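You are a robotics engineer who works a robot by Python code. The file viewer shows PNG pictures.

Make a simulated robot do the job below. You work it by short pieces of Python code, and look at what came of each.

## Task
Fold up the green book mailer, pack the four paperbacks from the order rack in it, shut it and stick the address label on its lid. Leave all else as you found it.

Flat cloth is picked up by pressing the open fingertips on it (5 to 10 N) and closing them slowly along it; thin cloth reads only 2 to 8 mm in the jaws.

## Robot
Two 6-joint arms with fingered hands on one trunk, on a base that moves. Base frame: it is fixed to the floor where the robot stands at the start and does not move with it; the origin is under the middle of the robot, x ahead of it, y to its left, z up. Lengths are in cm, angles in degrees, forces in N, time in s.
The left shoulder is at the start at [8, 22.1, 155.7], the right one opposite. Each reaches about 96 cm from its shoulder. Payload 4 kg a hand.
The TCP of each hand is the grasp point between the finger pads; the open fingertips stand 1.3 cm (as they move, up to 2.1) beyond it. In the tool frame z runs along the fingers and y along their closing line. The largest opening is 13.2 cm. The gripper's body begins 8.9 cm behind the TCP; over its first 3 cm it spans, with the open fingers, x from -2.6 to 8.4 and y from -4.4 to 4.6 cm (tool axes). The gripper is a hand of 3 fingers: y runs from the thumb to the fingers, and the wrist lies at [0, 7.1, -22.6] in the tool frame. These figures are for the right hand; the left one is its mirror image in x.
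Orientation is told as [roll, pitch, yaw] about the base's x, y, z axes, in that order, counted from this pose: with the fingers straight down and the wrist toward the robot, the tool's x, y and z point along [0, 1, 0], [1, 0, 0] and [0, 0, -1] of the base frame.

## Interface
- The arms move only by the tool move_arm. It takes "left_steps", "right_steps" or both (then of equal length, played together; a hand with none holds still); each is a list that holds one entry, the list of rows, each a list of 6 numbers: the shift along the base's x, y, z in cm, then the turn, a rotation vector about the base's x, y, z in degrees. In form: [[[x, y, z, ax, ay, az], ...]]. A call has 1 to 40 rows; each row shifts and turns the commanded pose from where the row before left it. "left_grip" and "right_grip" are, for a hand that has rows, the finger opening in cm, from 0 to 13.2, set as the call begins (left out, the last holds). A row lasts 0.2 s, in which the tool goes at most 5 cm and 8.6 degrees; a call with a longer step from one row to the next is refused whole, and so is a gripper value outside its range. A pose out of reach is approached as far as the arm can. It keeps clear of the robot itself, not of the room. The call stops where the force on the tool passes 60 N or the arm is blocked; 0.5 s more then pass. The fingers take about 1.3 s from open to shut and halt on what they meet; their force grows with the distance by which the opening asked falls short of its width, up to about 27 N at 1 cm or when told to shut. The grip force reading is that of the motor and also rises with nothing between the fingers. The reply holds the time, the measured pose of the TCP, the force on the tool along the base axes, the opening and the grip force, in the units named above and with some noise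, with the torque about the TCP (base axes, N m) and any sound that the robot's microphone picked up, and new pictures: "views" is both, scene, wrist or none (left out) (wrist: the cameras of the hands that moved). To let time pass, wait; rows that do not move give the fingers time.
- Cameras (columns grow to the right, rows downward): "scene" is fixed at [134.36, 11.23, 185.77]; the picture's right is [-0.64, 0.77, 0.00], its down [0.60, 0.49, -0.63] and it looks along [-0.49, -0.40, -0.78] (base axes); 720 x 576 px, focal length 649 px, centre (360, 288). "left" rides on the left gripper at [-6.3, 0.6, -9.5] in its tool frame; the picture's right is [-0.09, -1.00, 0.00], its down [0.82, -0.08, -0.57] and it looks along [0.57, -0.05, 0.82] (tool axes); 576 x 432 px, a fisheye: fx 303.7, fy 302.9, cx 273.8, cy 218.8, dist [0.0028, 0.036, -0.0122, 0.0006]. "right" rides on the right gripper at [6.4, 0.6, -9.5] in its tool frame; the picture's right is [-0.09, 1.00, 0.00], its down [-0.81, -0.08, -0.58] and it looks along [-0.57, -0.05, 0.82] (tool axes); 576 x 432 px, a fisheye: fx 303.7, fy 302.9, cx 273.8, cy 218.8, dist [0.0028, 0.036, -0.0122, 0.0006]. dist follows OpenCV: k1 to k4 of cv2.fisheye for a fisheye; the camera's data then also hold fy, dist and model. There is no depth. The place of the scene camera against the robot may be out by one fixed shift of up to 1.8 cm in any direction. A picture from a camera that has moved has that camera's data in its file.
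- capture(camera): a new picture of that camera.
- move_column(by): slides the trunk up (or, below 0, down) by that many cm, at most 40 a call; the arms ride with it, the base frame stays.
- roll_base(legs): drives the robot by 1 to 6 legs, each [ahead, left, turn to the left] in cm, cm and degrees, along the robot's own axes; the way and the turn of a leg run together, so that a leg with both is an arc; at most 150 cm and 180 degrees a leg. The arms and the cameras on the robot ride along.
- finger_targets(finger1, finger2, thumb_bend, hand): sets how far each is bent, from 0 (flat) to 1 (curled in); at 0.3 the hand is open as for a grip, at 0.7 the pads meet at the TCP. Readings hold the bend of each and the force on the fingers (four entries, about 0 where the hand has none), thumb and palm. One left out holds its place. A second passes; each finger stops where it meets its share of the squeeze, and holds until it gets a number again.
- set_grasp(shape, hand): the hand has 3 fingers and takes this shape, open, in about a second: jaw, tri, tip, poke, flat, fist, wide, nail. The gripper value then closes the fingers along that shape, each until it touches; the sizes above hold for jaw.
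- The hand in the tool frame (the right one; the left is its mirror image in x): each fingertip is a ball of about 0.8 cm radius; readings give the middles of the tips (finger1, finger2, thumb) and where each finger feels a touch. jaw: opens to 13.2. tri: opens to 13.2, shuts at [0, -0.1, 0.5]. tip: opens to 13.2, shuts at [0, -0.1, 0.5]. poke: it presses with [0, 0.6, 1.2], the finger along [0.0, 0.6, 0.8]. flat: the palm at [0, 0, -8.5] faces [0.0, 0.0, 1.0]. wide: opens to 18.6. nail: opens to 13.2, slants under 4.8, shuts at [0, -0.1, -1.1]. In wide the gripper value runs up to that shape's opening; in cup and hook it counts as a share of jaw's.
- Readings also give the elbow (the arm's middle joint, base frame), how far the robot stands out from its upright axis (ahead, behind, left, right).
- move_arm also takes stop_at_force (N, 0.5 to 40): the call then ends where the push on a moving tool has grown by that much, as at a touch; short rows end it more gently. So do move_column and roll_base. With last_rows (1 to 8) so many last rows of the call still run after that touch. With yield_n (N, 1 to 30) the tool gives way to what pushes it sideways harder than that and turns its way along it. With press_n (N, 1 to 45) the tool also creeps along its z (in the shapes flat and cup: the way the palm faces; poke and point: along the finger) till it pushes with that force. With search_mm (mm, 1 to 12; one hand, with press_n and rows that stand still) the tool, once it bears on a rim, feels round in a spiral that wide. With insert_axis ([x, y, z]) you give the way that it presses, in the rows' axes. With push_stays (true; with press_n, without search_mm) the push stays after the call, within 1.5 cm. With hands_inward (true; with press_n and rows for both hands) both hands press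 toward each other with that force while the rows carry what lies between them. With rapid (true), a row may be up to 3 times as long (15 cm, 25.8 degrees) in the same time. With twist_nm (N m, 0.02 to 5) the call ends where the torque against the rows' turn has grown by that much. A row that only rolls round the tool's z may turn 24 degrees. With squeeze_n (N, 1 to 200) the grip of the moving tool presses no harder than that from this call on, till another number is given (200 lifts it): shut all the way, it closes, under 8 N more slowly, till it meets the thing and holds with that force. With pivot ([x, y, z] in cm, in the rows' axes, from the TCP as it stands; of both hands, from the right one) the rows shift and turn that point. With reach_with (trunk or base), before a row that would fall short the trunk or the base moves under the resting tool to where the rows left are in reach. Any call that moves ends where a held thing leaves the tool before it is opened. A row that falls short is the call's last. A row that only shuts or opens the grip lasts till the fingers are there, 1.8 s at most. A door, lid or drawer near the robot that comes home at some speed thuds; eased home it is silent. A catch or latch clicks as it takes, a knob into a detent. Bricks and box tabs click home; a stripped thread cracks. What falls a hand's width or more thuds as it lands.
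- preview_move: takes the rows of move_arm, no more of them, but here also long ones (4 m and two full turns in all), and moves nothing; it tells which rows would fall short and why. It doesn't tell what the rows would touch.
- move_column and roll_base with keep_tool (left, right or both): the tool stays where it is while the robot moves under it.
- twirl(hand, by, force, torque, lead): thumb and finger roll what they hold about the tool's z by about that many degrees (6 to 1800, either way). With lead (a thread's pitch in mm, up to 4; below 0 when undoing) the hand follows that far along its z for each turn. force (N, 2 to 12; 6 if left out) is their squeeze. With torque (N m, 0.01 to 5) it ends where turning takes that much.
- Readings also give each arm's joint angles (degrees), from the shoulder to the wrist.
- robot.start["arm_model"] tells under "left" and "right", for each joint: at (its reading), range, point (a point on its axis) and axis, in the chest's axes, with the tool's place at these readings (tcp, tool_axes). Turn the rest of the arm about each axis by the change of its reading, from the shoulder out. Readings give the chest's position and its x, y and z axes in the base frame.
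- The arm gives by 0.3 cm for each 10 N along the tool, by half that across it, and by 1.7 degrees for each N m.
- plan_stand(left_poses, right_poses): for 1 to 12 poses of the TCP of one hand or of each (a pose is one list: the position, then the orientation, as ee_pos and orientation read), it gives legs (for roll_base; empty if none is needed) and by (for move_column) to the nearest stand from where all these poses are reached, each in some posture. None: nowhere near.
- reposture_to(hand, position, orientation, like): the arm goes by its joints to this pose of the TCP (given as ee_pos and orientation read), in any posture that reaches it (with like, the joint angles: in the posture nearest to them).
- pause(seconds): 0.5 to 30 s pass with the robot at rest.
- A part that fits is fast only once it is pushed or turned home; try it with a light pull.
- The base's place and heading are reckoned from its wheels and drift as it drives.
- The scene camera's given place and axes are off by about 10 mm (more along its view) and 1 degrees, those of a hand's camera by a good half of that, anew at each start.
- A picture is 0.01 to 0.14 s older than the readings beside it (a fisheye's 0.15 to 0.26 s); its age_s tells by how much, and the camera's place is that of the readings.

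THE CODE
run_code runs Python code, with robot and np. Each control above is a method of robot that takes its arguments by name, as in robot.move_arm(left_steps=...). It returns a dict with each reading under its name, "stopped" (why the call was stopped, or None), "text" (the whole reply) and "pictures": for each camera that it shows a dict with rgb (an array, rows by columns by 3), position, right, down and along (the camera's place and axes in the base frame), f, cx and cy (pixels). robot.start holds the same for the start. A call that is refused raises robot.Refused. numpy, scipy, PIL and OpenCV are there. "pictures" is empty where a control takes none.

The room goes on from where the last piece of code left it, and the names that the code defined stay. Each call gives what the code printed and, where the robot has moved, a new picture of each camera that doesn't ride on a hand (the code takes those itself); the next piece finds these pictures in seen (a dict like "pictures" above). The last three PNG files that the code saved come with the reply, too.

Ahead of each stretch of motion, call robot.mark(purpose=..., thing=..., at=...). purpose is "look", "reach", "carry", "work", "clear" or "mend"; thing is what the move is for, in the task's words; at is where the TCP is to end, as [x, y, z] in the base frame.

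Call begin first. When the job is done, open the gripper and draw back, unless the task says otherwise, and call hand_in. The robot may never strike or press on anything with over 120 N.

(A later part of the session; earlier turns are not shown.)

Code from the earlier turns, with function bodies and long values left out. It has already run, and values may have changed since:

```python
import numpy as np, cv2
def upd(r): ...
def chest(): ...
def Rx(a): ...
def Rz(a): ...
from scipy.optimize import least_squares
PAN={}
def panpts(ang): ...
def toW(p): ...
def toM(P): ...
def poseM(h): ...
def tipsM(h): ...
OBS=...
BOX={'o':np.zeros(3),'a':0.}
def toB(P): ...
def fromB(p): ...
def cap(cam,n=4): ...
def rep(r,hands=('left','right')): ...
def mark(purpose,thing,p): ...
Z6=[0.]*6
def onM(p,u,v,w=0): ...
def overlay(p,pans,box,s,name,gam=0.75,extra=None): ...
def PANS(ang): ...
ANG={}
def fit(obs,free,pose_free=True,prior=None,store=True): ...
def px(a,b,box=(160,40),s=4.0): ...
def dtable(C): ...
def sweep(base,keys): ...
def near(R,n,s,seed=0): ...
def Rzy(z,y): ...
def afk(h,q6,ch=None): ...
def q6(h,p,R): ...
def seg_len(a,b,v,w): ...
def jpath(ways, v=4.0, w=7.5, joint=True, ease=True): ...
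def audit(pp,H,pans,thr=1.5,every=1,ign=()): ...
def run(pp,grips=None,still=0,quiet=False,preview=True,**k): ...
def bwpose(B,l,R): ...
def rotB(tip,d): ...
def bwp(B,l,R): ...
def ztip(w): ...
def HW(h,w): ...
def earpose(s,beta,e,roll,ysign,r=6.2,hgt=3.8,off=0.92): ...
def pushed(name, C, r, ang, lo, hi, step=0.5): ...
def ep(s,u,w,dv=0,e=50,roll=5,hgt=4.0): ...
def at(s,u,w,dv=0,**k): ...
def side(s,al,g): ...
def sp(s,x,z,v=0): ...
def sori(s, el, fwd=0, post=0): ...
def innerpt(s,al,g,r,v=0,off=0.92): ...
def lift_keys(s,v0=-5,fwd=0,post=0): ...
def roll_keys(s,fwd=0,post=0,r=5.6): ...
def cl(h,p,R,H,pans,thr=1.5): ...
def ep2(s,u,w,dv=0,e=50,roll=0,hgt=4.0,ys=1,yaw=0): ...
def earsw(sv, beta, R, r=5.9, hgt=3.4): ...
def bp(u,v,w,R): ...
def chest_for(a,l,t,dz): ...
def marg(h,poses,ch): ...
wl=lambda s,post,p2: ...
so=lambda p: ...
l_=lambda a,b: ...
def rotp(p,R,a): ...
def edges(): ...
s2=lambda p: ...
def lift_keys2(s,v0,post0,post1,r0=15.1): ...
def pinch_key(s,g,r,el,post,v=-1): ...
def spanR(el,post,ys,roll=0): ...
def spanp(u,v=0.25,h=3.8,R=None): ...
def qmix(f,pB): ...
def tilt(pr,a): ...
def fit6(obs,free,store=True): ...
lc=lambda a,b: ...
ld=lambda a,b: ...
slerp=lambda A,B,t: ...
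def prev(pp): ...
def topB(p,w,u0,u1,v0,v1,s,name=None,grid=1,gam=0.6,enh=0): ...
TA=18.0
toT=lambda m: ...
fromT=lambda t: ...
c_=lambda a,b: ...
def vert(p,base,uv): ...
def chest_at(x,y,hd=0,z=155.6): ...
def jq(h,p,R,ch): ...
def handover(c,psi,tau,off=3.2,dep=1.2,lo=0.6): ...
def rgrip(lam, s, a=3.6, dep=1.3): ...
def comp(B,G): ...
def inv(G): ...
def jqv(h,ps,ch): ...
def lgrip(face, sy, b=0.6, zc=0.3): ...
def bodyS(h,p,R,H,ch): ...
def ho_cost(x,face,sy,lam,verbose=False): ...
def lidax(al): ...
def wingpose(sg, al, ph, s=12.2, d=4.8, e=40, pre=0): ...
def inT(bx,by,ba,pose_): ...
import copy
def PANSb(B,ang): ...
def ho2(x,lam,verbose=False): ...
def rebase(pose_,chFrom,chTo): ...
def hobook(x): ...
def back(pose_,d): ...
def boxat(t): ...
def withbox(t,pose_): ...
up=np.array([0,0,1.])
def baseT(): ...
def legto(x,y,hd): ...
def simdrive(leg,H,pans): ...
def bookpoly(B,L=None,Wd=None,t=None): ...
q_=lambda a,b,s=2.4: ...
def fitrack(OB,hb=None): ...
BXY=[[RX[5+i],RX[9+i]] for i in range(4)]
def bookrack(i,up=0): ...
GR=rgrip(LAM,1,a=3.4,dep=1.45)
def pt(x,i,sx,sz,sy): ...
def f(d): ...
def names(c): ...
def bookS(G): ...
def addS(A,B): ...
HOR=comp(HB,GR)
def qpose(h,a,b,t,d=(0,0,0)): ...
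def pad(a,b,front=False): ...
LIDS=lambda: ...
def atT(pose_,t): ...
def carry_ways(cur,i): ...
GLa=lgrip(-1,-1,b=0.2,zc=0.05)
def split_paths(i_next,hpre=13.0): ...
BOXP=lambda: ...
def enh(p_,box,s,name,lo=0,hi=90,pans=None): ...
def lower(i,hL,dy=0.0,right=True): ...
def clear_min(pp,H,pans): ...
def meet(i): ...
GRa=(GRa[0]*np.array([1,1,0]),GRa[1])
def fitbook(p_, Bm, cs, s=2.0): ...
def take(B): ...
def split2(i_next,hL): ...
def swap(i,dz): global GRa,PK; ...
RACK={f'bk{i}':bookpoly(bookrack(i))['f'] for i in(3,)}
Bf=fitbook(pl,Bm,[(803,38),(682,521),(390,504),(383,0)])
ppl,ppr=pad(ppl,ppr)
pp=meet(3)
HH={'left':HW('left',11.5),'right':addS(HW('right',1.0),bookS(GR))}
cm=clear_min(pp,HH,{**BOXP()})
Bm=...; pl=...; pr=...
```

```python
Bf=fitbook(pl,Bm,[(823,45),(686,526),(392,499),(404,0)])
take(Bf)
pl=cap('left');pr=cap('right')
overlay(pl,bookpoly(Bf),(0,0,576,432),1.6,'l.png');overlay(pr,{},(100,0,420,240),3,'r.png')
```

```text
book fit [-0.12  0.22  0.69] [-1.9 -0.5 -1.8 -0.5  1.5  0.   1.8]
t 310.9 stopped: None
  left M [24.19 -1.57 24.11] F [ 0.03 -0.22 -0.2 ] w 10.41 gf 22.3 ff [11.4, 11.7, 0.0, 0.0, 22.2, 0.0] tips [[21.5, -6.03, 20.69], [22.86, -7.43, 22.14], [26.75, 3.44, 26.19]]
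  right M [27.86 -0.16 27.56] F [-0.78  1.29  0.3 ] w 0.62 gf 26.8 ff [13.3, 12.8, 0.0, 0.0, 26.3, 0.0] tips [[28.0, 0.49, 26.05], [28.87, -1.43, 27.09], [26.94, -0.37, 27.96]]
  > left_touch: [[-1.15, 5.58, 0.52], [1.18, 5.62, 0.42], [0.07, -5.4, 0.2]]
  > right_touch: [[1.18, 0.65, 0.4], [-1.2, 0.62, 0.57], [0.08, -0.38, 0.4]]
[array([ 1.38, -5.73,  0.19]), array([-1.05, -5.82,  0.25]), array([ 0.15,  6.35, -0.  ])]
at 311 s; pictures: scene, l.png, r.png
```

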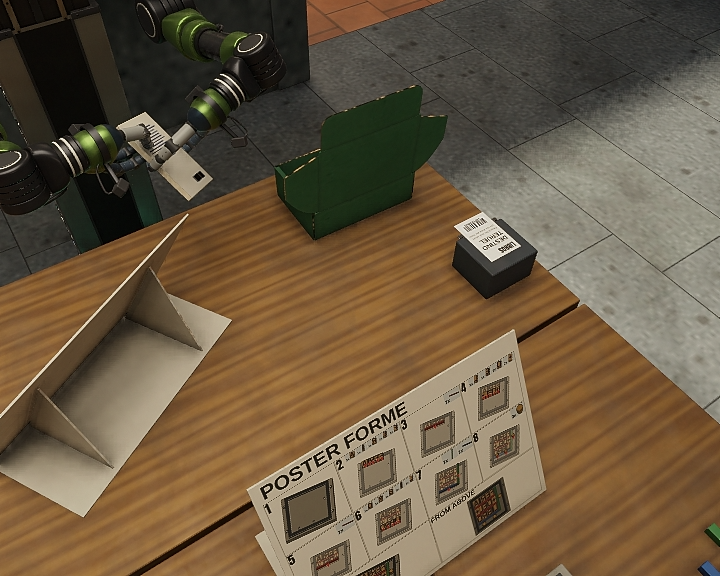

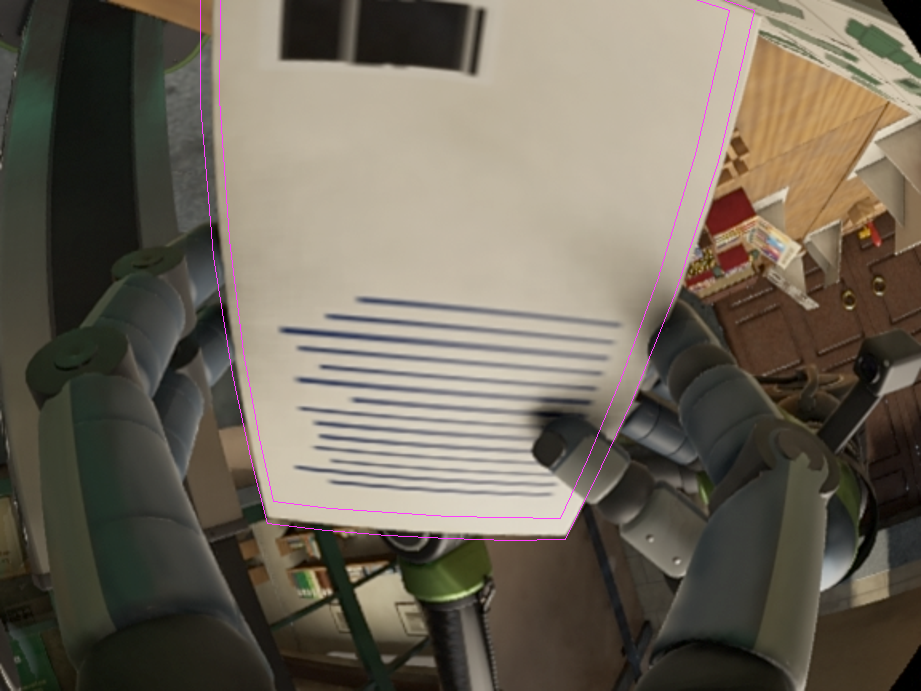

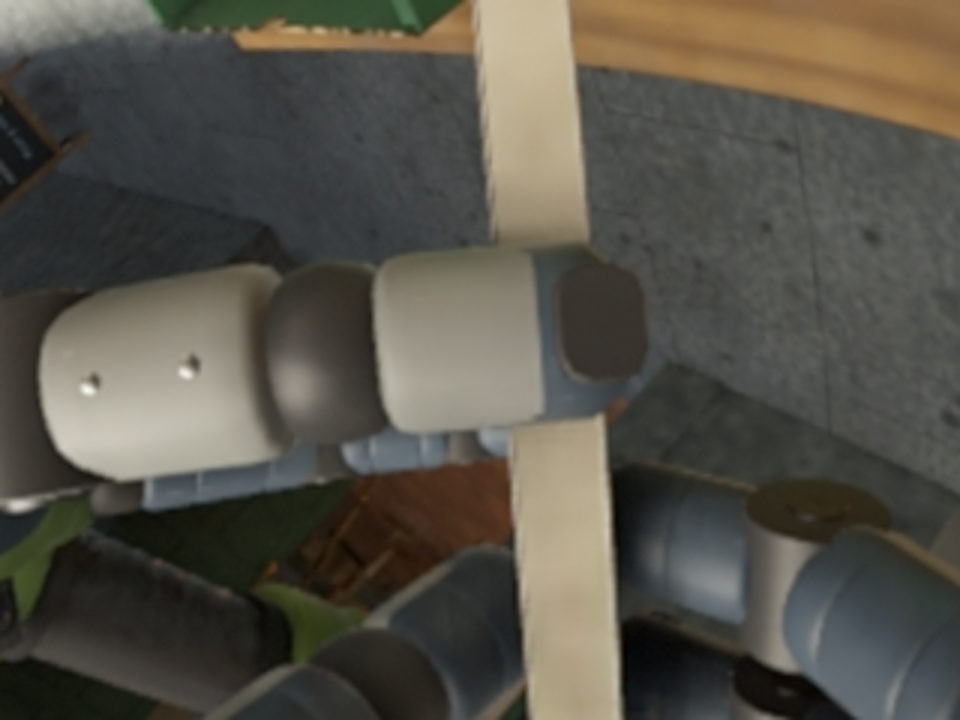

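```python
HG=np.array([0,8.5,8.0]);LL=15.7
def inB(pose_): return fromB(pose_[0]),Rz(BOX['a'])@pose_[1]
def standB(D,z=155.6,du=0):
    t=toT(fromB((du,-D,0)));return chest_at(t[0],t[1],BOX['a']-TA,z)
print(toT(BOX['o']),BOX['a']-TA)
def seqw(e0,e1,pre0,pre1,s=11.5,d=4.7):
    o=[]
    for t in(0,0.33,0.66,1): o.append((90,96*t,s,d,e0+(e1-e0)*0.3*t,pre0+(pre1*0.5-pre0)*t))
    for t in(0.25,0.5,0.75,1): o.append((90-48*t,96,s,d,e0+(e1-e0)*(0.3+0.7*t),pre1*(0.5+0.5*t)))
    return o
for D,z,e0_,e1_,p0_,p1_ in((50,155.6,40,55,45,-26),(54,155.6,40,55,45,-26),(54,155.6,40,55,50,-6),(54,150,40,55,50,-26),(57,150,40,55,50,-26)):
    ch=standB(D,z);sq=seqw(e0_,e1_,p0_,p1_);print('D',D,'z',z,e0_,e1_,p0_,p1_)
    q,d,E,Wr=jqv('right',[inB(wingpose(1,*x)) for x in sq],ch)
    for s_,a,b,w in zip(sq,q,d,Wr): print('   ',np.round(s_).astype(int),a.round().astype(int),round(b),'wr',toB(w).round())
    Rt=Rzy((0,0,-1),(1,0,0))
    q,d,E,Wr=jqv('right',[inB((np.array(x,float),Rt)) for x in((5,11,34),(5,11,29.5),(5,3,24))],ch);print('    tuck',q.round().astype(int).tolist(),d.round())
```

```text
[22.51 16.15  0.03] -2.200000000000001
D 50 z 155.6 40 55 45 -26
    [90  0 12  5 40 45] [  15   10   88   62 -109   27] 57 wr [33.  1. 34.]
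    [90 32 12  5 41 26] [ 12   1 100  60 -98  38] 52 wr [31. -5. 35.]
    [90 63 12  5 43  7] [  6  -7 109  56 -84  49] 48 wr [26. -9. 35.]
    [ 90  96  12   5  44 -13] [ -4 -11 114  46 -67  66] 46 wr [ 20. -12.  36.]
    [ 78  96  12   5  47 -16] [ -4 -18 113  53 -60  48] 46 wr [ 21. -16.  32.]
    [ 66  96  12   5  50 -20] [ -3 -23 109  63 -53  27] 48 wr [ 21. -19.  27.]
    [ 54  96  12   5  52 -23] [ -2 -25 102  75 -50   4] 51 wr [ 22. -22.  23.]
    [ 42  96  12   5  55 -26] [ -1 -24  92  87 -48 -21] 55 wr [ 22. -24.  17.]
    tuck [[-11, 34, 91, 42, -110, 121], [-11, 31, 88, 41, -105, 117], [-13, 16, 100, 40, -103, 117]] [56. 57. 52.]
D 54 z 155.6 40 55 45 -26
    [90  0 12  5 40 45] [  13   16   79   61 -107   26] 60 wr [33.  1. 34.]
    [90 32 12  5 41 26] [ 11   7  93  60 -97  37] 55 wr [31. -5. 35.]
    [90 63 12  5 43  7] [  6  -1 103  56 -83  49] 51 wr [26. -9. 35.]
    [ 90  96  12   5  44 -13] [ -4  -5 108  46 -68  65] 48 wr [ 20. -12.  36.]
    [ 78  96  12   5  47 -16] [ -3 -12 108  53 -61  49] 48 wr [ 21. -16.  32.]
    [ 66  96  12   5  50 -20] [ -2 -17 105  62 -54  29] 50 wr [ 21. -19.  27.]
    [ 54  96  12   5  52 -23] [ -1 -19  98  73 -50   6] 53 wr [ 22. -22.  23.]
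    [ 42  96  12   5  55 -26] [ -1 -19  89  86 -49 -19] 57 wr [ 22. -24.  17.]
    tuck [[-10, 39, 80, 41, -107, 117], [-10, 37, 77, 40, -102, 113], [-12, 22, 92, 40, -101, 114]] [60. 61. 55.]
D 54 z 155.6 40 55 50 -6
    [90  0 12  5 40 50] [  13   14   83   61 -103   29] 59 wr [33. -0. 34.]
    [90 32 12  5 41 33] [ 10   4  97  59 -90  42] 53 wr [29. -6. 35.]
    [90 63 12  5 43 15] [  2  -4 106  52 -74  56] 49 wr [ 24. -11.  35.]
    [90 96 12  5 44 -3] [ -9  -6 109  38 -58  78] 48 wr [ 17. -13.  36.]
    [78 96 12  5 47 -4] [-10 -14 109  45 -45  63] 48 wr [ 17. -18.  31.]
    [66 96 12  5 50 -4] [-11 -19 105  61 -34  40] 50 wr [ 17. -21.  27.]
    [54 96 12  5 52 -5] [-12 -21  97  90 -28   4] 53 wr [ 18. -24.  21.]
    [42 96 12  5 55 -6] [-12 -19  84 121 -33 -34] 58 wr [ 18. -26.  15.]
    tuck [[-10, 39, 80, 41, -107, 117], [-10, 37, 77, 40, -102, 113], [-12, 22, 92, 40, -101, 114]] [60. 61. 55.]
D 54 z 150 40 55 50 -26
    [90  0 12  5 40 50] [  13   15   91   63 -107   38] 56 wr [33. -0. 34.]
    [90 32 12  5 41 29] [ 11   6 103  60 -98  47] 51 wr [30. -6. 35.]
    [90 63 12  5 43  8] [  5   0 111  54 -87  58] 47 wr [ 25. -10.  35.]
    [ 90  96  12   5  44 -13] [ -4  -3 115  44 -74  73] 45 wr [ 20. -12.  36.]
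    [ 78  96  12   5  47 -16] [ -3 -11 117  49 -67  57] 44 wr [ 21. -16.  32.]
    [ 66  96  12   5  50 -20] [ -2 -17 114  57 -59  38] 45 wr [ 21. -19.  27.]
    [ 54  96  12   5  52 -23] [ -1 -21 109  67 -53  17] 48 wr [ 22. -22.  23.]
    [ 42  96  12   5  55 -26] [ -1 -22 101  78 -50  -7] 52 wr [ 22. -24.  17.]
    tuck [[-10, 43, 83, 43, -112, 122], [-10, 40, 81, 42, -108, 118], [-12, 25, 97, 41, -107, 120]] [59. 59. 53.]
D 57 z 150 40 55 50 -26
    [90  0 12  5 40 50] [  12   19   85   63 -105   36] 58 wr [33. -0. 34.]
    [90 32 12  5 41 29] [ 10  11  97  60 -97  47] 53 wr [30. -6. 35.]
    [90 63 12  5 43  8] [  5   4 106  54 -86  58] 49 wr [ 25. -10.  35.]
    [ 90  96  12   5  44 -13] [ -4   1 111  44 -74  72] 47 wr [ 20. -12.  36.]
    [ 78  96  12   5  47 -16] [ -3  -6 112  50 -67  57] 46 wr [ 21. -16.  32.]
    [ 66  96  12   5  50 -20] [ -2 -13 111  57 -60  39] 47 wr [ 21. -19.  27.]
    [ 54  96  12   5  52 -23] [ -1 -16 106  66 -54  18] 49 wr [ 22. -22.  23.]
    [ 42  96  12   5  55 -26] [ -1 -18  98  77 -50  -5] 53 wr [ 22. -24.  17.]
    tuck [[-10, 48, 75, 42, -109, 119], [-10, 45, 72, 41, -105, 115], [-11, 29, 90, 41, -106, 117]] [62. 62. 56.]
at 311 s; pictures: none, as the robot has not moved
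```

```python
DL=52;chL=standB(DL);Rt=Rzy((0,0,-1),(1,0,0))
Rready=rebase(inB((np.array([9,0,37.]),Rt)),chL,chest());print(toT(Rready[0]),q6('right',*Rready).round())
ppl,_=split2(None,4.45);cr_=poseM('right')
ppr=[cr_]*2+jpath({'right':[back(cr_,3.5),Rready]},v=[2.2,1.8],w=4.2)['right']
print(len(ppl),len(ppr));ppl,ppr=pad(ppl,ppr);pp={'left':ppl,'right':ppr}
HH={'left':addS(HW('left',10.6),bookS(GLa)),'right':HW('right',2.4)}
cm=clear_min(pp,HH,BOXP());print(cm);audit(pp,HH,{},0.1)
if min(v[0] for v in cm.values())>0.5 and ('r','card') not in cm:
    mark('carry','paperbacks',ppl[-1][0])
    r=run(pp,grips={'right':2.4})
    pl=cap('left')
    overlay(pl,{k:v for k,v in PANS(ANG).items() if k in('base',)},(0,0,576,432),1.6,'l.png')
```

```text
[72.82 21.76 37.1 ] [  -8.   24.  113.   48. -120.  129.]
20 19
{('l', 'F'): (1.3, 18), ('l', 'B'): (1.1, 19), ('l', 'PR'): (3.0, 16), ('l', 'PL'): (2.9, 16), ('l', 'lid'): (1.4, 16), ('l', 'table'): (3.2, 19)}
left 20 rows ok True qmin [  6.  -9.  89.  23. -88. 138.] qmax [ 32.  -1. 118.  72. -56. 147.]
right 20 rows ok True qmin [  -8.    5.   96.   48. -120.  129.] qmax [ -1.  24. 113.  92. -95. 132.]
  0  hands 0.6
  1  hands 0.6
  2  hands 0.4
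  3  hands 1.0
  4  hands 2.6
Traceback (most recent call last):
  File "code202", line 11, in <module>
    r=run(pp,grips={'right':2.4})
  File "code50", line 58, in run
    if 'every row is in reach' not in t: raise Exception(t)
                                         ^^^^^^^^^^^^^^^^^^
Exception: right hand would fall short: row 14, 15, 16, 17, 18 (row 14: joint 5 at its end (1 is at the shoulder); short by 0.6 cm and 2.0 degrees; no clear posture reaches the last pose from here; it does with the base -10.0 cm ahead and 0.0 to the left; it does with the tool turned by [4.0, 14.0, 0.0] degrees about the base axes; with reach_with the robot looks for a place from which the rows are in reach)
left fingertips at the last pose, as now bent (base frame): [[52.5, -63.2, 90.1], [54.7, -64.1, 90.1], [57.6, -52.2, 90.2]]
right fingertips at the last pose, as now bent (base frame): [[106.8, -66.4, 122.9], [106.1, -68.7, 122.8], [104.6, -67.0, 122.9]]
at 311 s; pictures: scene
```

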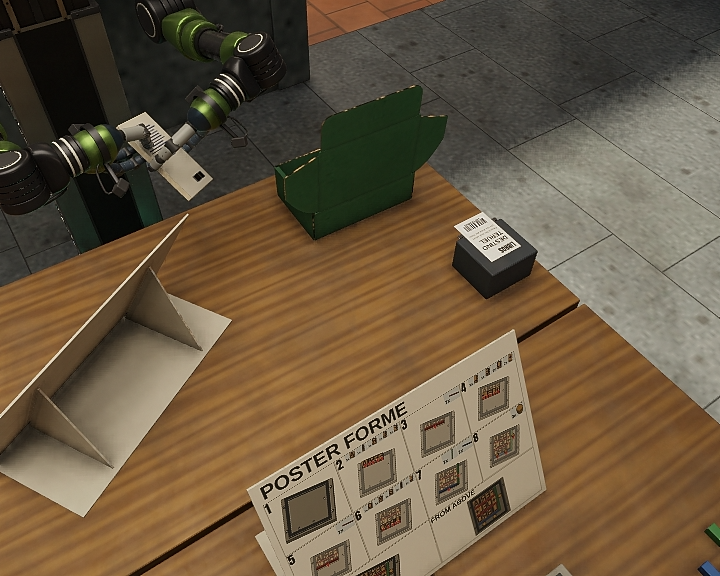

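```python
Rready=rebase(inB((np.array([9,2,36.]),Rx(15)@Rt)),chL,chest());print(toT(Rready[0]),q6('right',*Rready).round())
ppr=[cr_]*2+jpath({'right':[back(cr_,3.5),Rready]},v=[2.2,1.6],w=3.8)['right']
print(len(ppl),len(ppr));ppl,ppr=pad(ppl,ppr);pp={'left':ppl,'right':ppr}
cm=clear_min(pp,HH,BOXP());print(cm);audit(pp,HH,{},0.1)
if min(v[0] for v in cm.values())>0.5 and ('r','card') not in cm:
    mark('carry','paperbacks',ppl[-1][0])
    r=run(pp,grips={'right':2.4})
    pl=cap('left')
    overlay(pl,{k:v for k,v in PANS(ANG).items() if k in('base',)},(0,0,576,432),1.6,'l.png')
```

```text
[72.82 23.76 36.1 ] [  -9.   18.  120.   40. -111.  117.]
20 23
{('l', 'F'): (1.3, 18), ('l', 'B'): (1.1, 19), ('l', 'PR'): (3.0, 16), ('l', 'PL'): (2.9, 16), ('l', 'lid'): (1.4, 16), ('l', 'table'): (3.2, 19)}
left 23 rows ok True qmin [  6.  -9.  89.  23. -88. 138.] qmax [ 32.  -1. 118.  72. -56. 147.]
right 23 rows ok True qmin [  -9.    5.   96.   40. -111.  117.] qmax [ -1.  18. 120.  92. -95. 132.]
  0  hands 0.6
  1  hands 0.6
  2  hands 0.4
  3  hands 1.0
  4  hands 2.5
t 317.5 stopped: None
  left M [-11.19  -7.6    4.45] F [ 0.07 -0.8   0.4 ] w 10.38 gf 22.1 ff [11.2, 11.3, 0.0, 0.0, 22.5, 0.0] tips [[-10.71, -13.79, 3.95], [-8.38, -13.07, 3.96], [-12.81, -1.83, 4.13]]
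  right M [34.44 15.3  36.16] F [-0.4  -0.65  0.6 ] w 2.33 gf 0.1 ff [0.0, 0.0, 0.0, 0.0, 0.0, 0.1] tips [[36.05, 17.14, 35.87], [36.57, 14.89, 35.4], [32.33, 14.79, 35.72]]
  > left_touch: [[-1.04, 5.56, 0.44], [1.19, 5.61, 0.56], [-0.06, -5.43, 0.25]]
at 317 s; pictures: scene, l.png
```

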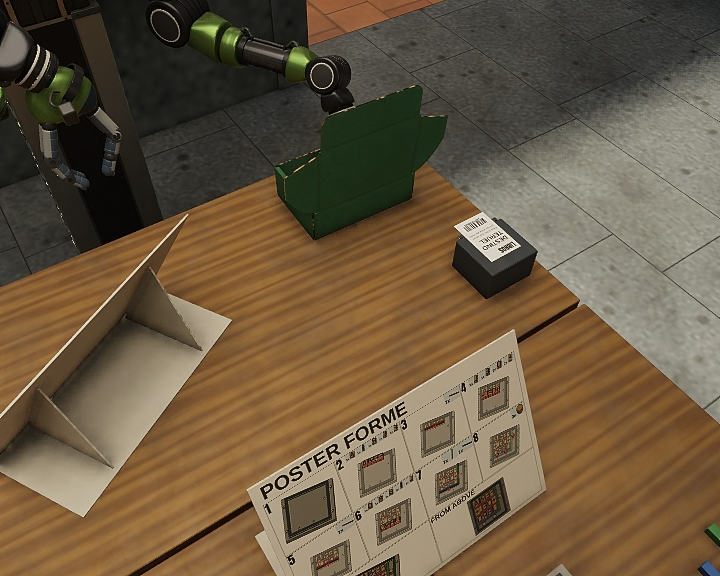

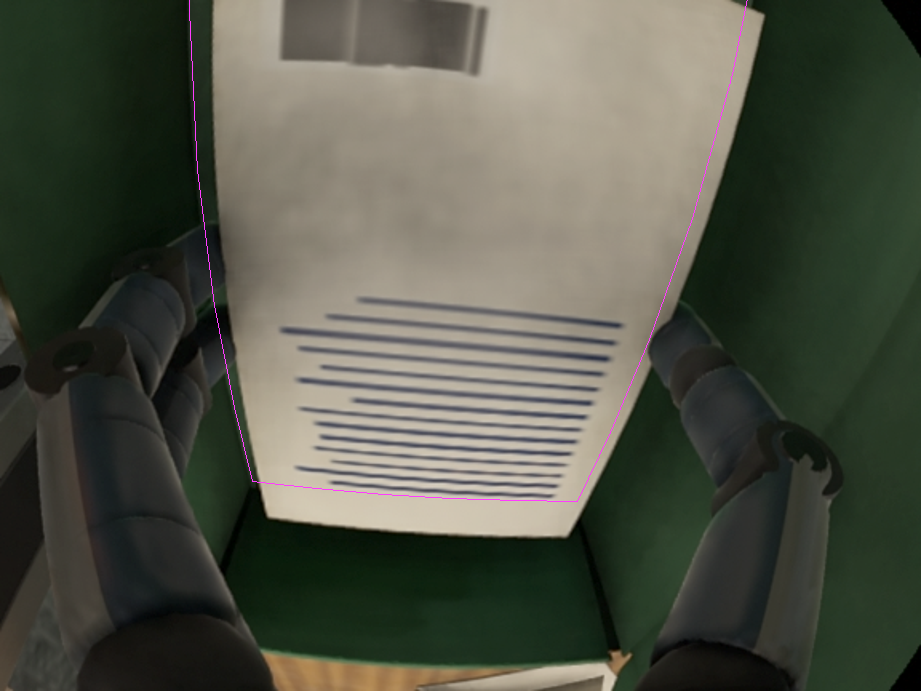

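```python
wp=wingpose(-1,90,0,11.5,4.7,42,45)
Lready=rebase(inB((np.array([-23,-6.5,22.]),wp[1])),chL,chest());print(toT(Lready[0]),q6('left',*Lready).round())
pc,Rc=poseM('left');mark('carry','paperbacks',pc-0.2*up)
r=run({'left':[(pc-0.2*up,Rc)]},quiet=True)
mark('clear','paperbacks',Lready[0])
r=upd(robot.move_arm(left_steps=[[Z6]*2],left_grip=11.5));rep(r,('left',))
pl=cap('left');overlay(pl,{},(0,0,576,432),1.6,'b.png')
cl_=poseM('left');topL=(np.r_[cl_[0][:2],11.8],cl_[1])
pp=jpath({'left':[(np.r_[cl_[0][:2],8.0],cl_[1]),topL,atT(qpose('left',topL,Lready,0.3),(27,12,18.5)),Lready]},v=[2.6,3,3,3],w=7.8)
HH={'left':HW('left',11.5),'right':HW('right',2.4)}
cm=clear_min(pp,HH,BOXP());print(cm,len(pp['left']));audit(pp,HH,BOXP(),2.5)
```

```text
[40.75 15.33 22.09] [  30.   -3.  108.   63. -126.   27.]
t 319.3 stopped: None
  left M [-11.26  -7.58   4.31] F [-0.41 -0.29 -0.5 ] w 11.42 gf 0.2 ff [0.1, 0.0, 0.0, 0.0, 0.0, 0.0] tips [[-10.67, -14.22, 3.76], [-8.29, -13.62, 3.8], [-13.06, -1.1, 3.97]]
{('l', 'F'): (0.8, 0), ('l', 'B'): (0.9, 0), ('l', 'lid'): (1.1, 1), ('l', 'wR'): (3.3, 22)} 23
left 23 rows ok True qmin [  30.   -6.   91.   24. -126.   27.] qmax [ 32.  -1. 118.  63. -58. 143.]
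  0  L{'F': 0.8, 'B': 0.9, 'lid': 1.6}
  1  L{'F': 0.9, 'B': 1.0, 'lid': 1.1}
  2  L{'F': 2.3, 'B': 2.5, 'lid': 1.2}
  3  L{'lid': 2.0}
at 319 s; pictures: scene, b.png
```

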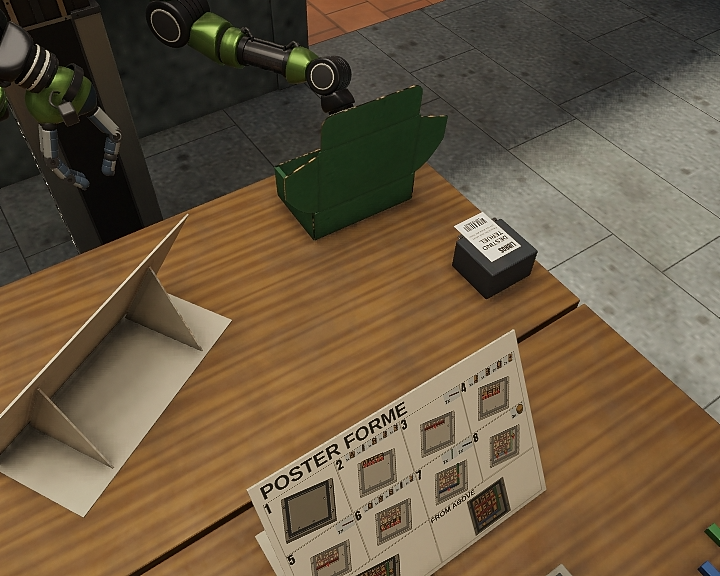

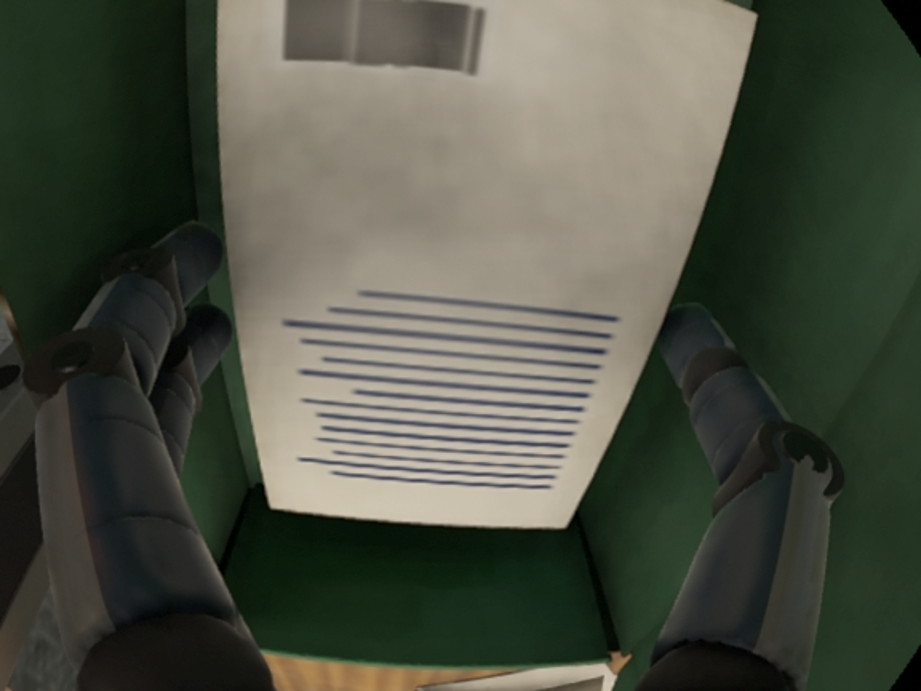

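```python
Lready=rebase(inB((np.array([-21,-6.,21.]),wingpose(-1,90,0,11.5,4.7,42,65)[1])),chL,chest());print(toT(Lready[0]),q6('left',*Lready).round())
pp=jpath({'left':[(np.r_[cl_[0][:2],8.0],cl_[1]),topL,atT(qpose('left',topL,Lready,0.3),(27.5,12,18)),Lready]},v=[2.6,3,3,3],w=7.8)
cm=clear_min(pp,HH,BOXP());print(cm,len(pp['left']));audit(pp,HH,BOXP(),2.5)
mark('clear','paperbacks',Lready[0])
r=run(pp)
tb=toT(fromB((0,-DL,0)));leg=legto(tb[0],tb[1],BOX['a']-TA);print(leg)
wd=simdrive(leg,HH,BOXP());print(wd)
```

```text
[42.76 15.81 21.09] [  25.  -14.  117.   61. -104.   37.]
{('l', 'F'): (0.8, 0), ('l', 'B'): (0.9, 0), ('l', 'lid'): (1.1, 1)} 21
left 21 rows ok True qmin [  25.  -14.   91.   24. -104.   37.] qmax [ 32.  -1. 119.  61. -58. 143.]
  0  L{'F': 0.8, 'B': 0.9, 'lid': 1.6}
  1  L{'F': 0.9, 'B': 1.0, 'lid': 1.1}
  2  L{'F': 2.1, 'B': 2.3, 'lid': 1.2}
  3  L{'lid': 1.8}
t 324.8 stopped: None
  left M [ 8.48 -1.56 21.02] F [0.52 0.12 0.2 ] w 11.34 gf 0.1 ff [0.1, 0.1, 0.0, 0.0, 0.0, 0.1] tips [[2.16, 0.38, 21.53], [1.95, -1.2, 19.79], [15.19, -2.11, 20.78]]
  right M [34.36 15.18 36.05] F [-0.77 -0.29  1.3 ] w 2.33 gf 0.2 ff [0.0, 0.0, 0.0, 0.1, 0.0, 0.0] tips [[35.97, 17.03, 35.76], [36.49, 14.78, 35.29], [32.25, 14.67, 35.61]]
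[-6.220182843397658, 43.14365812234501, -2.1853547770514137]
{('left', 'lid'): 5.1, ('left', 'wR'): 4.7, ('left', 'wL'): 8.4, ('left', 'T'): 5.6, ('right', 'T'): 7.5}
at 325 s; pictures: scene
```

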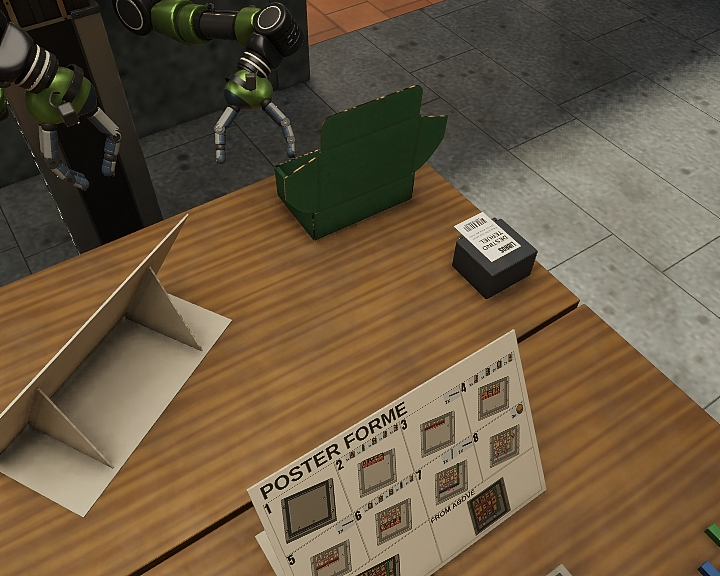

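```python
mark('reach','mailer',fromB((-13,7,19.5)))
r=upd(robot.roll_base(legs=[leg]));rep(r);print(baseT())
ps=cap('scene');pl=cap('left');pr=cap('right')
overlay(pl,PANS(ANG),(0,0,576,432),2.2,'l.png');overlay(pr,PANS(ANG),(0,0,576,432),2.2,'r.png')
overlay(ps,PANS(ANG),(250,0,490,250),4.6,'a.png',extra=np.r_[tipsM('left'),tipsM('right')])
```

```text
t 327.7 stopped: None
  left M [-28.94 -18.19  20.97] F [-0.2   0.11  0.4 ] w 11.34 gf 0.2 ff [0.0, 0.0, 0.1, 0.1, 0.0, 0.0] tips [[-35.16, -15.97, 21.51], [-35.45, -17.53, 19.77], [-22.26, -19.04, 20.71]]
  right M [-2.25 -2.63 36.07] F [-0.91 -0.27  0.6 ] w 2.33 gf 0.0 ff [0.0, 0.0, 0.0, 0.1, 0.1, 0.1] tips [[-0.57, -0.85, 35.78], [-0.15, -3.12, 35.3], [-4.39, -3.05, 35.64]]
(np.float64(20.847684650354562), np.float64(-35.76351927939219), -2.714645222948576)
at 328 s; pictures: scene, l.png, r.png, a.png
```

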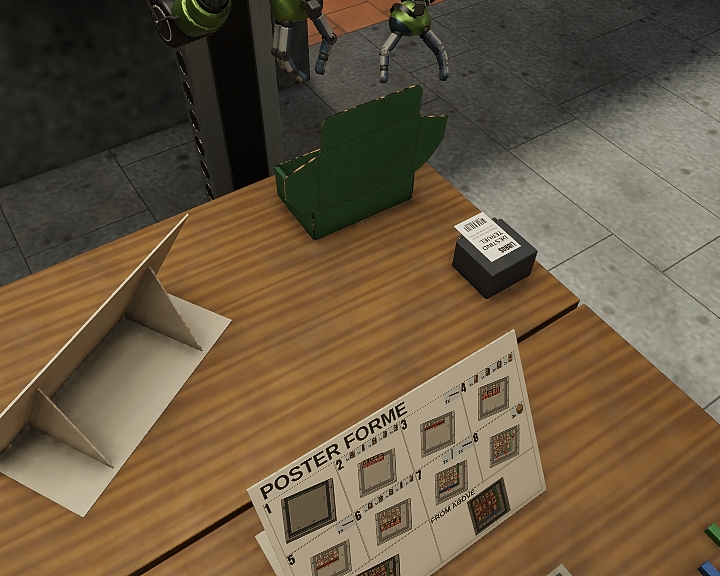

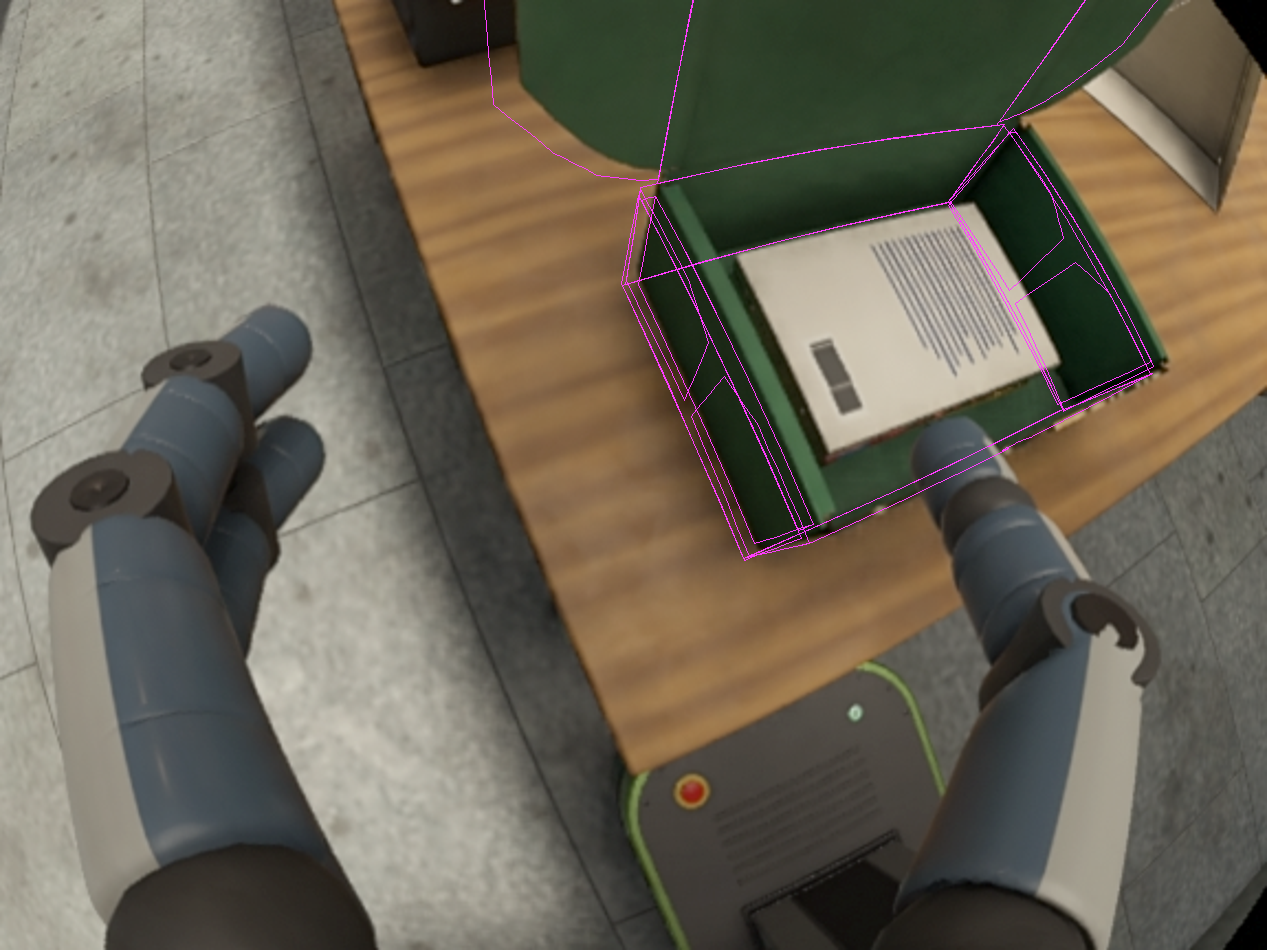

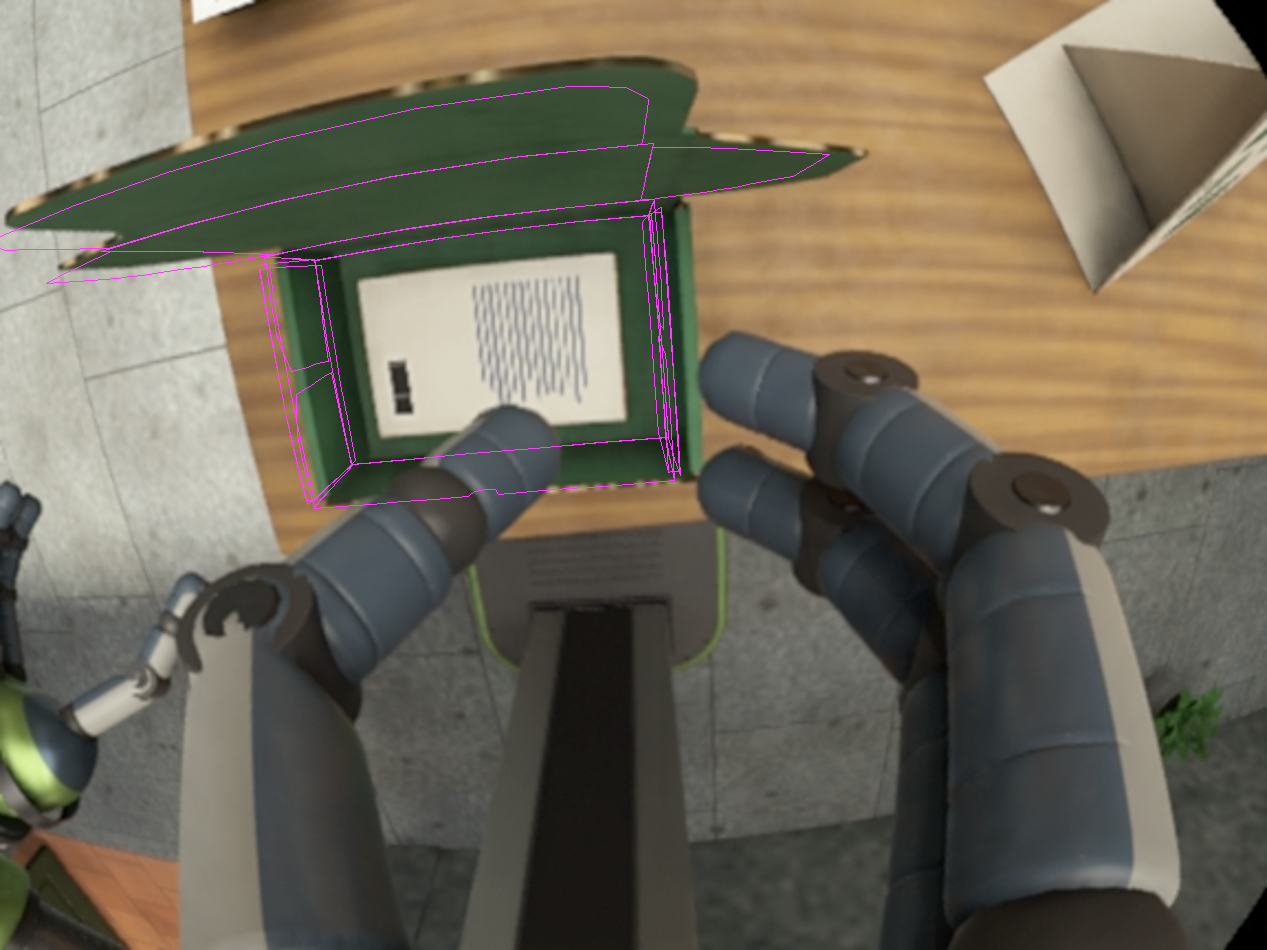

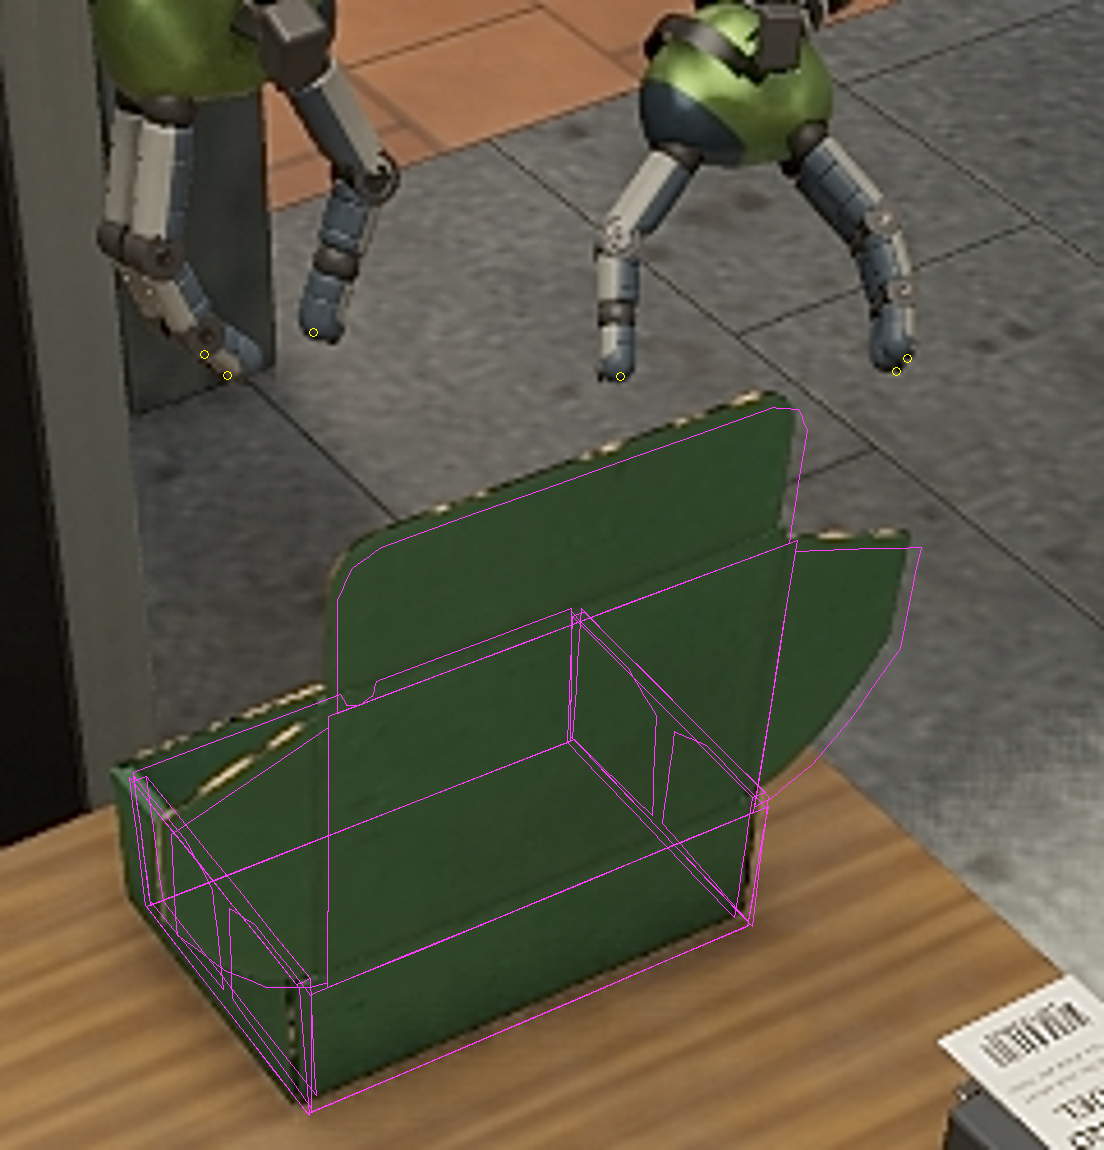

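```python
print(PAN['PR'][3],PAN['PL'][3])
P2=lambda a,b:px(a,b,(0,0),2.2)
um=np.mean([x[0] for x in PAN['PR'][3]])
obs=[(pr,'wR',(18.4,28.6),P2(866,153)),(pr,'wL',(-18.4,28.6),P2(60,268)),(pr,'wR',(11.3,31.1),P2(700,133)),
(pr,'PR',(um,7.8),P2(682,205)),(pr,'PR',(um,-7.8),P2(694,475)),(pr,'PL',(-um,7.8),P2(283,252)),(pr,'PL',(-um,-7.8),P2(322,502)),
(pl,'wL',(-18.4,22.9),P2(521,80)),(pl,'PL',(-um,7.8),P2(670,185)),(pl,'PL',(-um,-7.8),P2(826,518)),(pl,'PR',(um,7.8),P2(1023,127)),(pl,'PR',(um,-7.8),P2(1160,360)),
(pl,'wR',(11.3,16.3),P2(1019,115)),(pl,'wL',(-11.3,16.3),P2(679,171))]
o_old=BOX['o'].copy();ANG.setdefault('wL',0);ANG.setdefault('T',0)
fit(obs[:7],['lid'],store=False);fit(obs[7:],['lid'],store=False)
fit(obs,['lid','B']);print(BOX,BOX['o']-o_old,ANG)
overlay(pl,PANS(ANG),(200,0,576,280),3.2,'l.png');overlay(pr,PANS(ANG),(0,0,420,250),3.2,'r.png')
```

```text
[(20.4, -7.8), (21.1, -7.8), (21.1, 7.8), (20.4, 7.8)] [(-20.4, -7.8), (-21.1, -7.8), (-21.1, 7.8), (-20.4, 7.8)]
box [-9.75 -6.8  15.01] {'lid': (0.3, 1.3)} res [0.4 1.3 1.4 1.3 2.7 1.9 3.7]
box [-9.92 -7.06 15.26] {'lid': (-4.8, 2.5)} res [0.4 1.  1.7 1.7 0.9 3.  0.5]
box [-9.83 -6.96 14.98] {'lid': (-0.0, 3.5), 'B': (85.7, 2.2)} res [1.2 1.3 2.1 2.1 1.9 2.8 3.  1.4 0.8 2.7 1.5 1.  2.6 1.4]
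{'o': array([-9.83, -6.96,  0.03]), 'a': 14.980450471177988} [1.15 0.52 0.  ] {'B': 85.71131257065765, 'lid': -0.02185135189885834, 'F': 87, 'wR': 0, 'eFR': 90, 'eBR': 90, 'eBL': 90, 'eFL': 90, 'SL': 89, 'PL': 88, 'IL': 92, 'SR': 89, 'PR': 90, 'IR': 90, 'wL': 0, 'T': 0}
at 328 s; pictures: l.png, r.png
```

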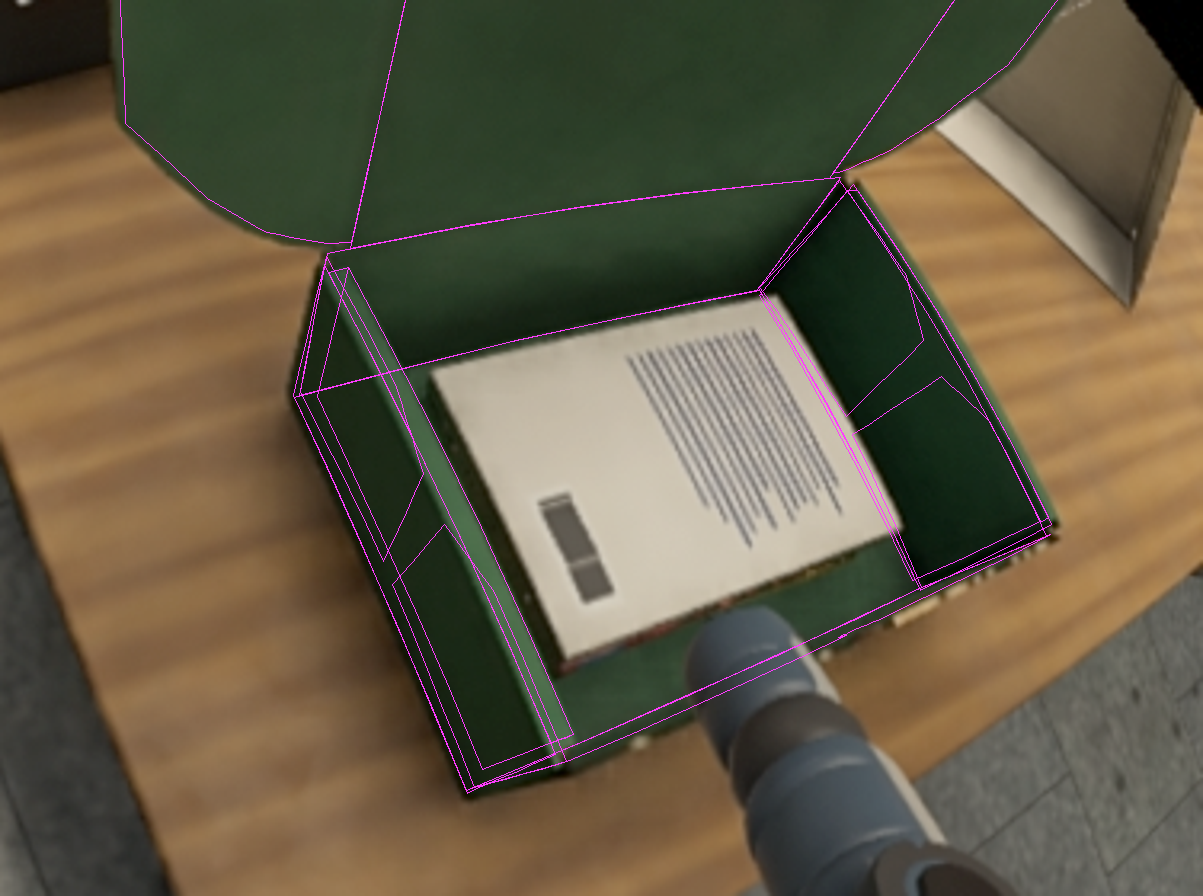

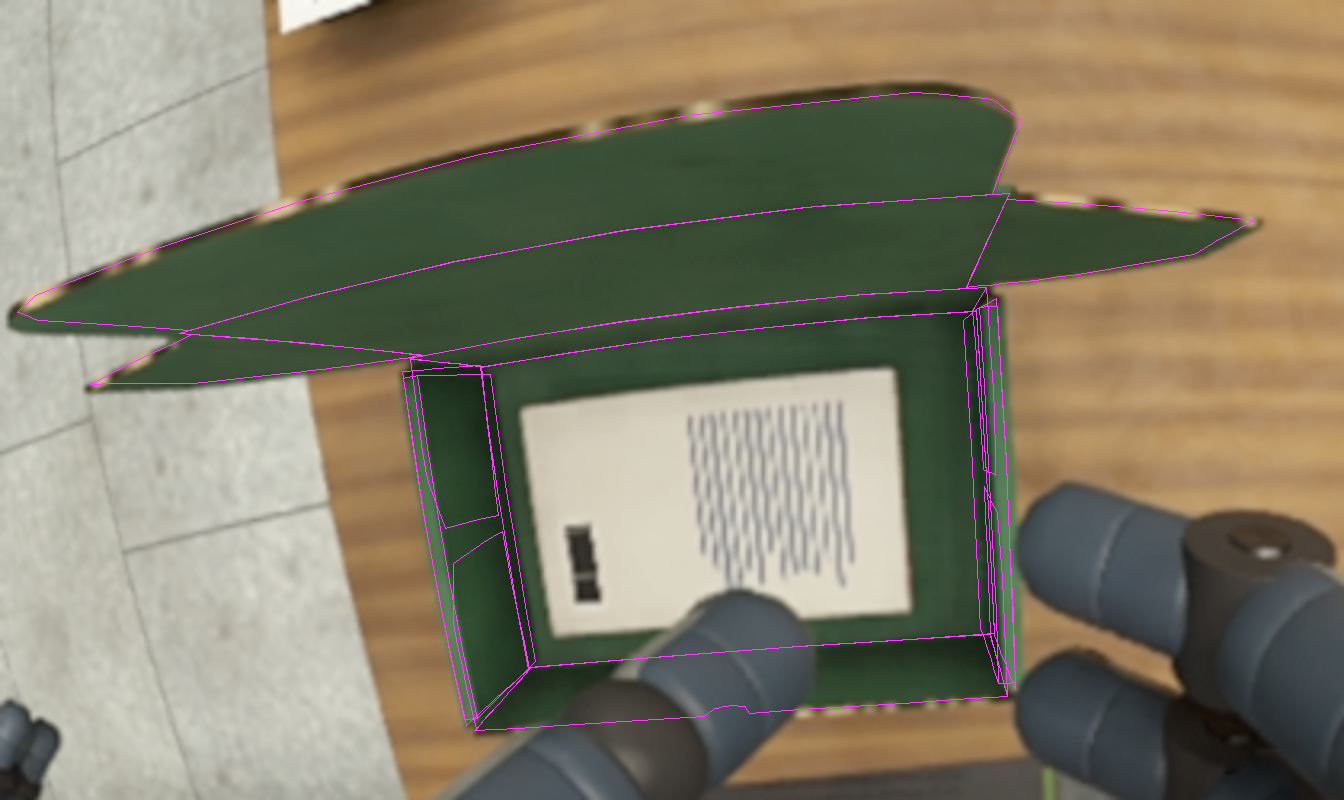

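```python
bx=(260,70)
A_=np.array([onM(ps,*px(a,b,bx,6),w) for a,b,w in((330,1020,-0.1),(912,767,-0.1),(106,752,-0.1),(1127,271,20.6),(150,643,20.6))])
B_=np.array([fromB(x) for x in((12.6,8.1,-0.1),(-12.5,8.1,-0.1),(12.6,-8.2,-0.1),(-18.45,9.55,20.6),(18.45,9.55,20.6))])
def fd(x): return ((Rz(x[2])@(A_-BOX['o']).T).T+BOX['o']+np.r_[x[:2],0]-B_)[:,:2].ravel()
sd=least_squares(fd,np.zeros(3));print(sd.x,sd.fun.round(2));DR=sd.x.copy();DRO=BOX['o'].copy()
drift=lambda m:Rz(DR[2])@(np.asarray(m,float)-DRO)+DRO+np.r_[DR[:2],0]
def capS(n=4):
    p_=dict(cap('scene',n));p_['position']=toW(drift(toM(p_['position'])))
    for k in('right','down','along'): p_[k]=Rz(DR[2])@np.array(p_[k])
    return p_
OBS0=copy.deepcopy(OBS)
for k in OBS: OBS[k]=np.array([drift(x) for x in OBS0[k]])
ps=capS();overlay(ps,{**PANS(ANG),'l':OBS['label']},(250,0,550,300),4,'a.png',extra=np.r_[tipsM('left'),tipsM('right')])
pn=panpts(ANG);print(pn['lid'].round(2),pn['T'].round(2)[4])
```

```text
[ 0.97  1.72 -1.37] [-0.14  0.12 -0.07  0.12  0.18  0.22 -0.04 -0.08  0.08 -0.38]
[[-11.3    8.6    7.98]
 [ 11.3    8.6    7.98]
 [ 11.3    9.78  23.63]
 [-11.3    9.78  23.63]] [ 9.   10.34 31.06]
at 328 s; pictures: a.png
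```

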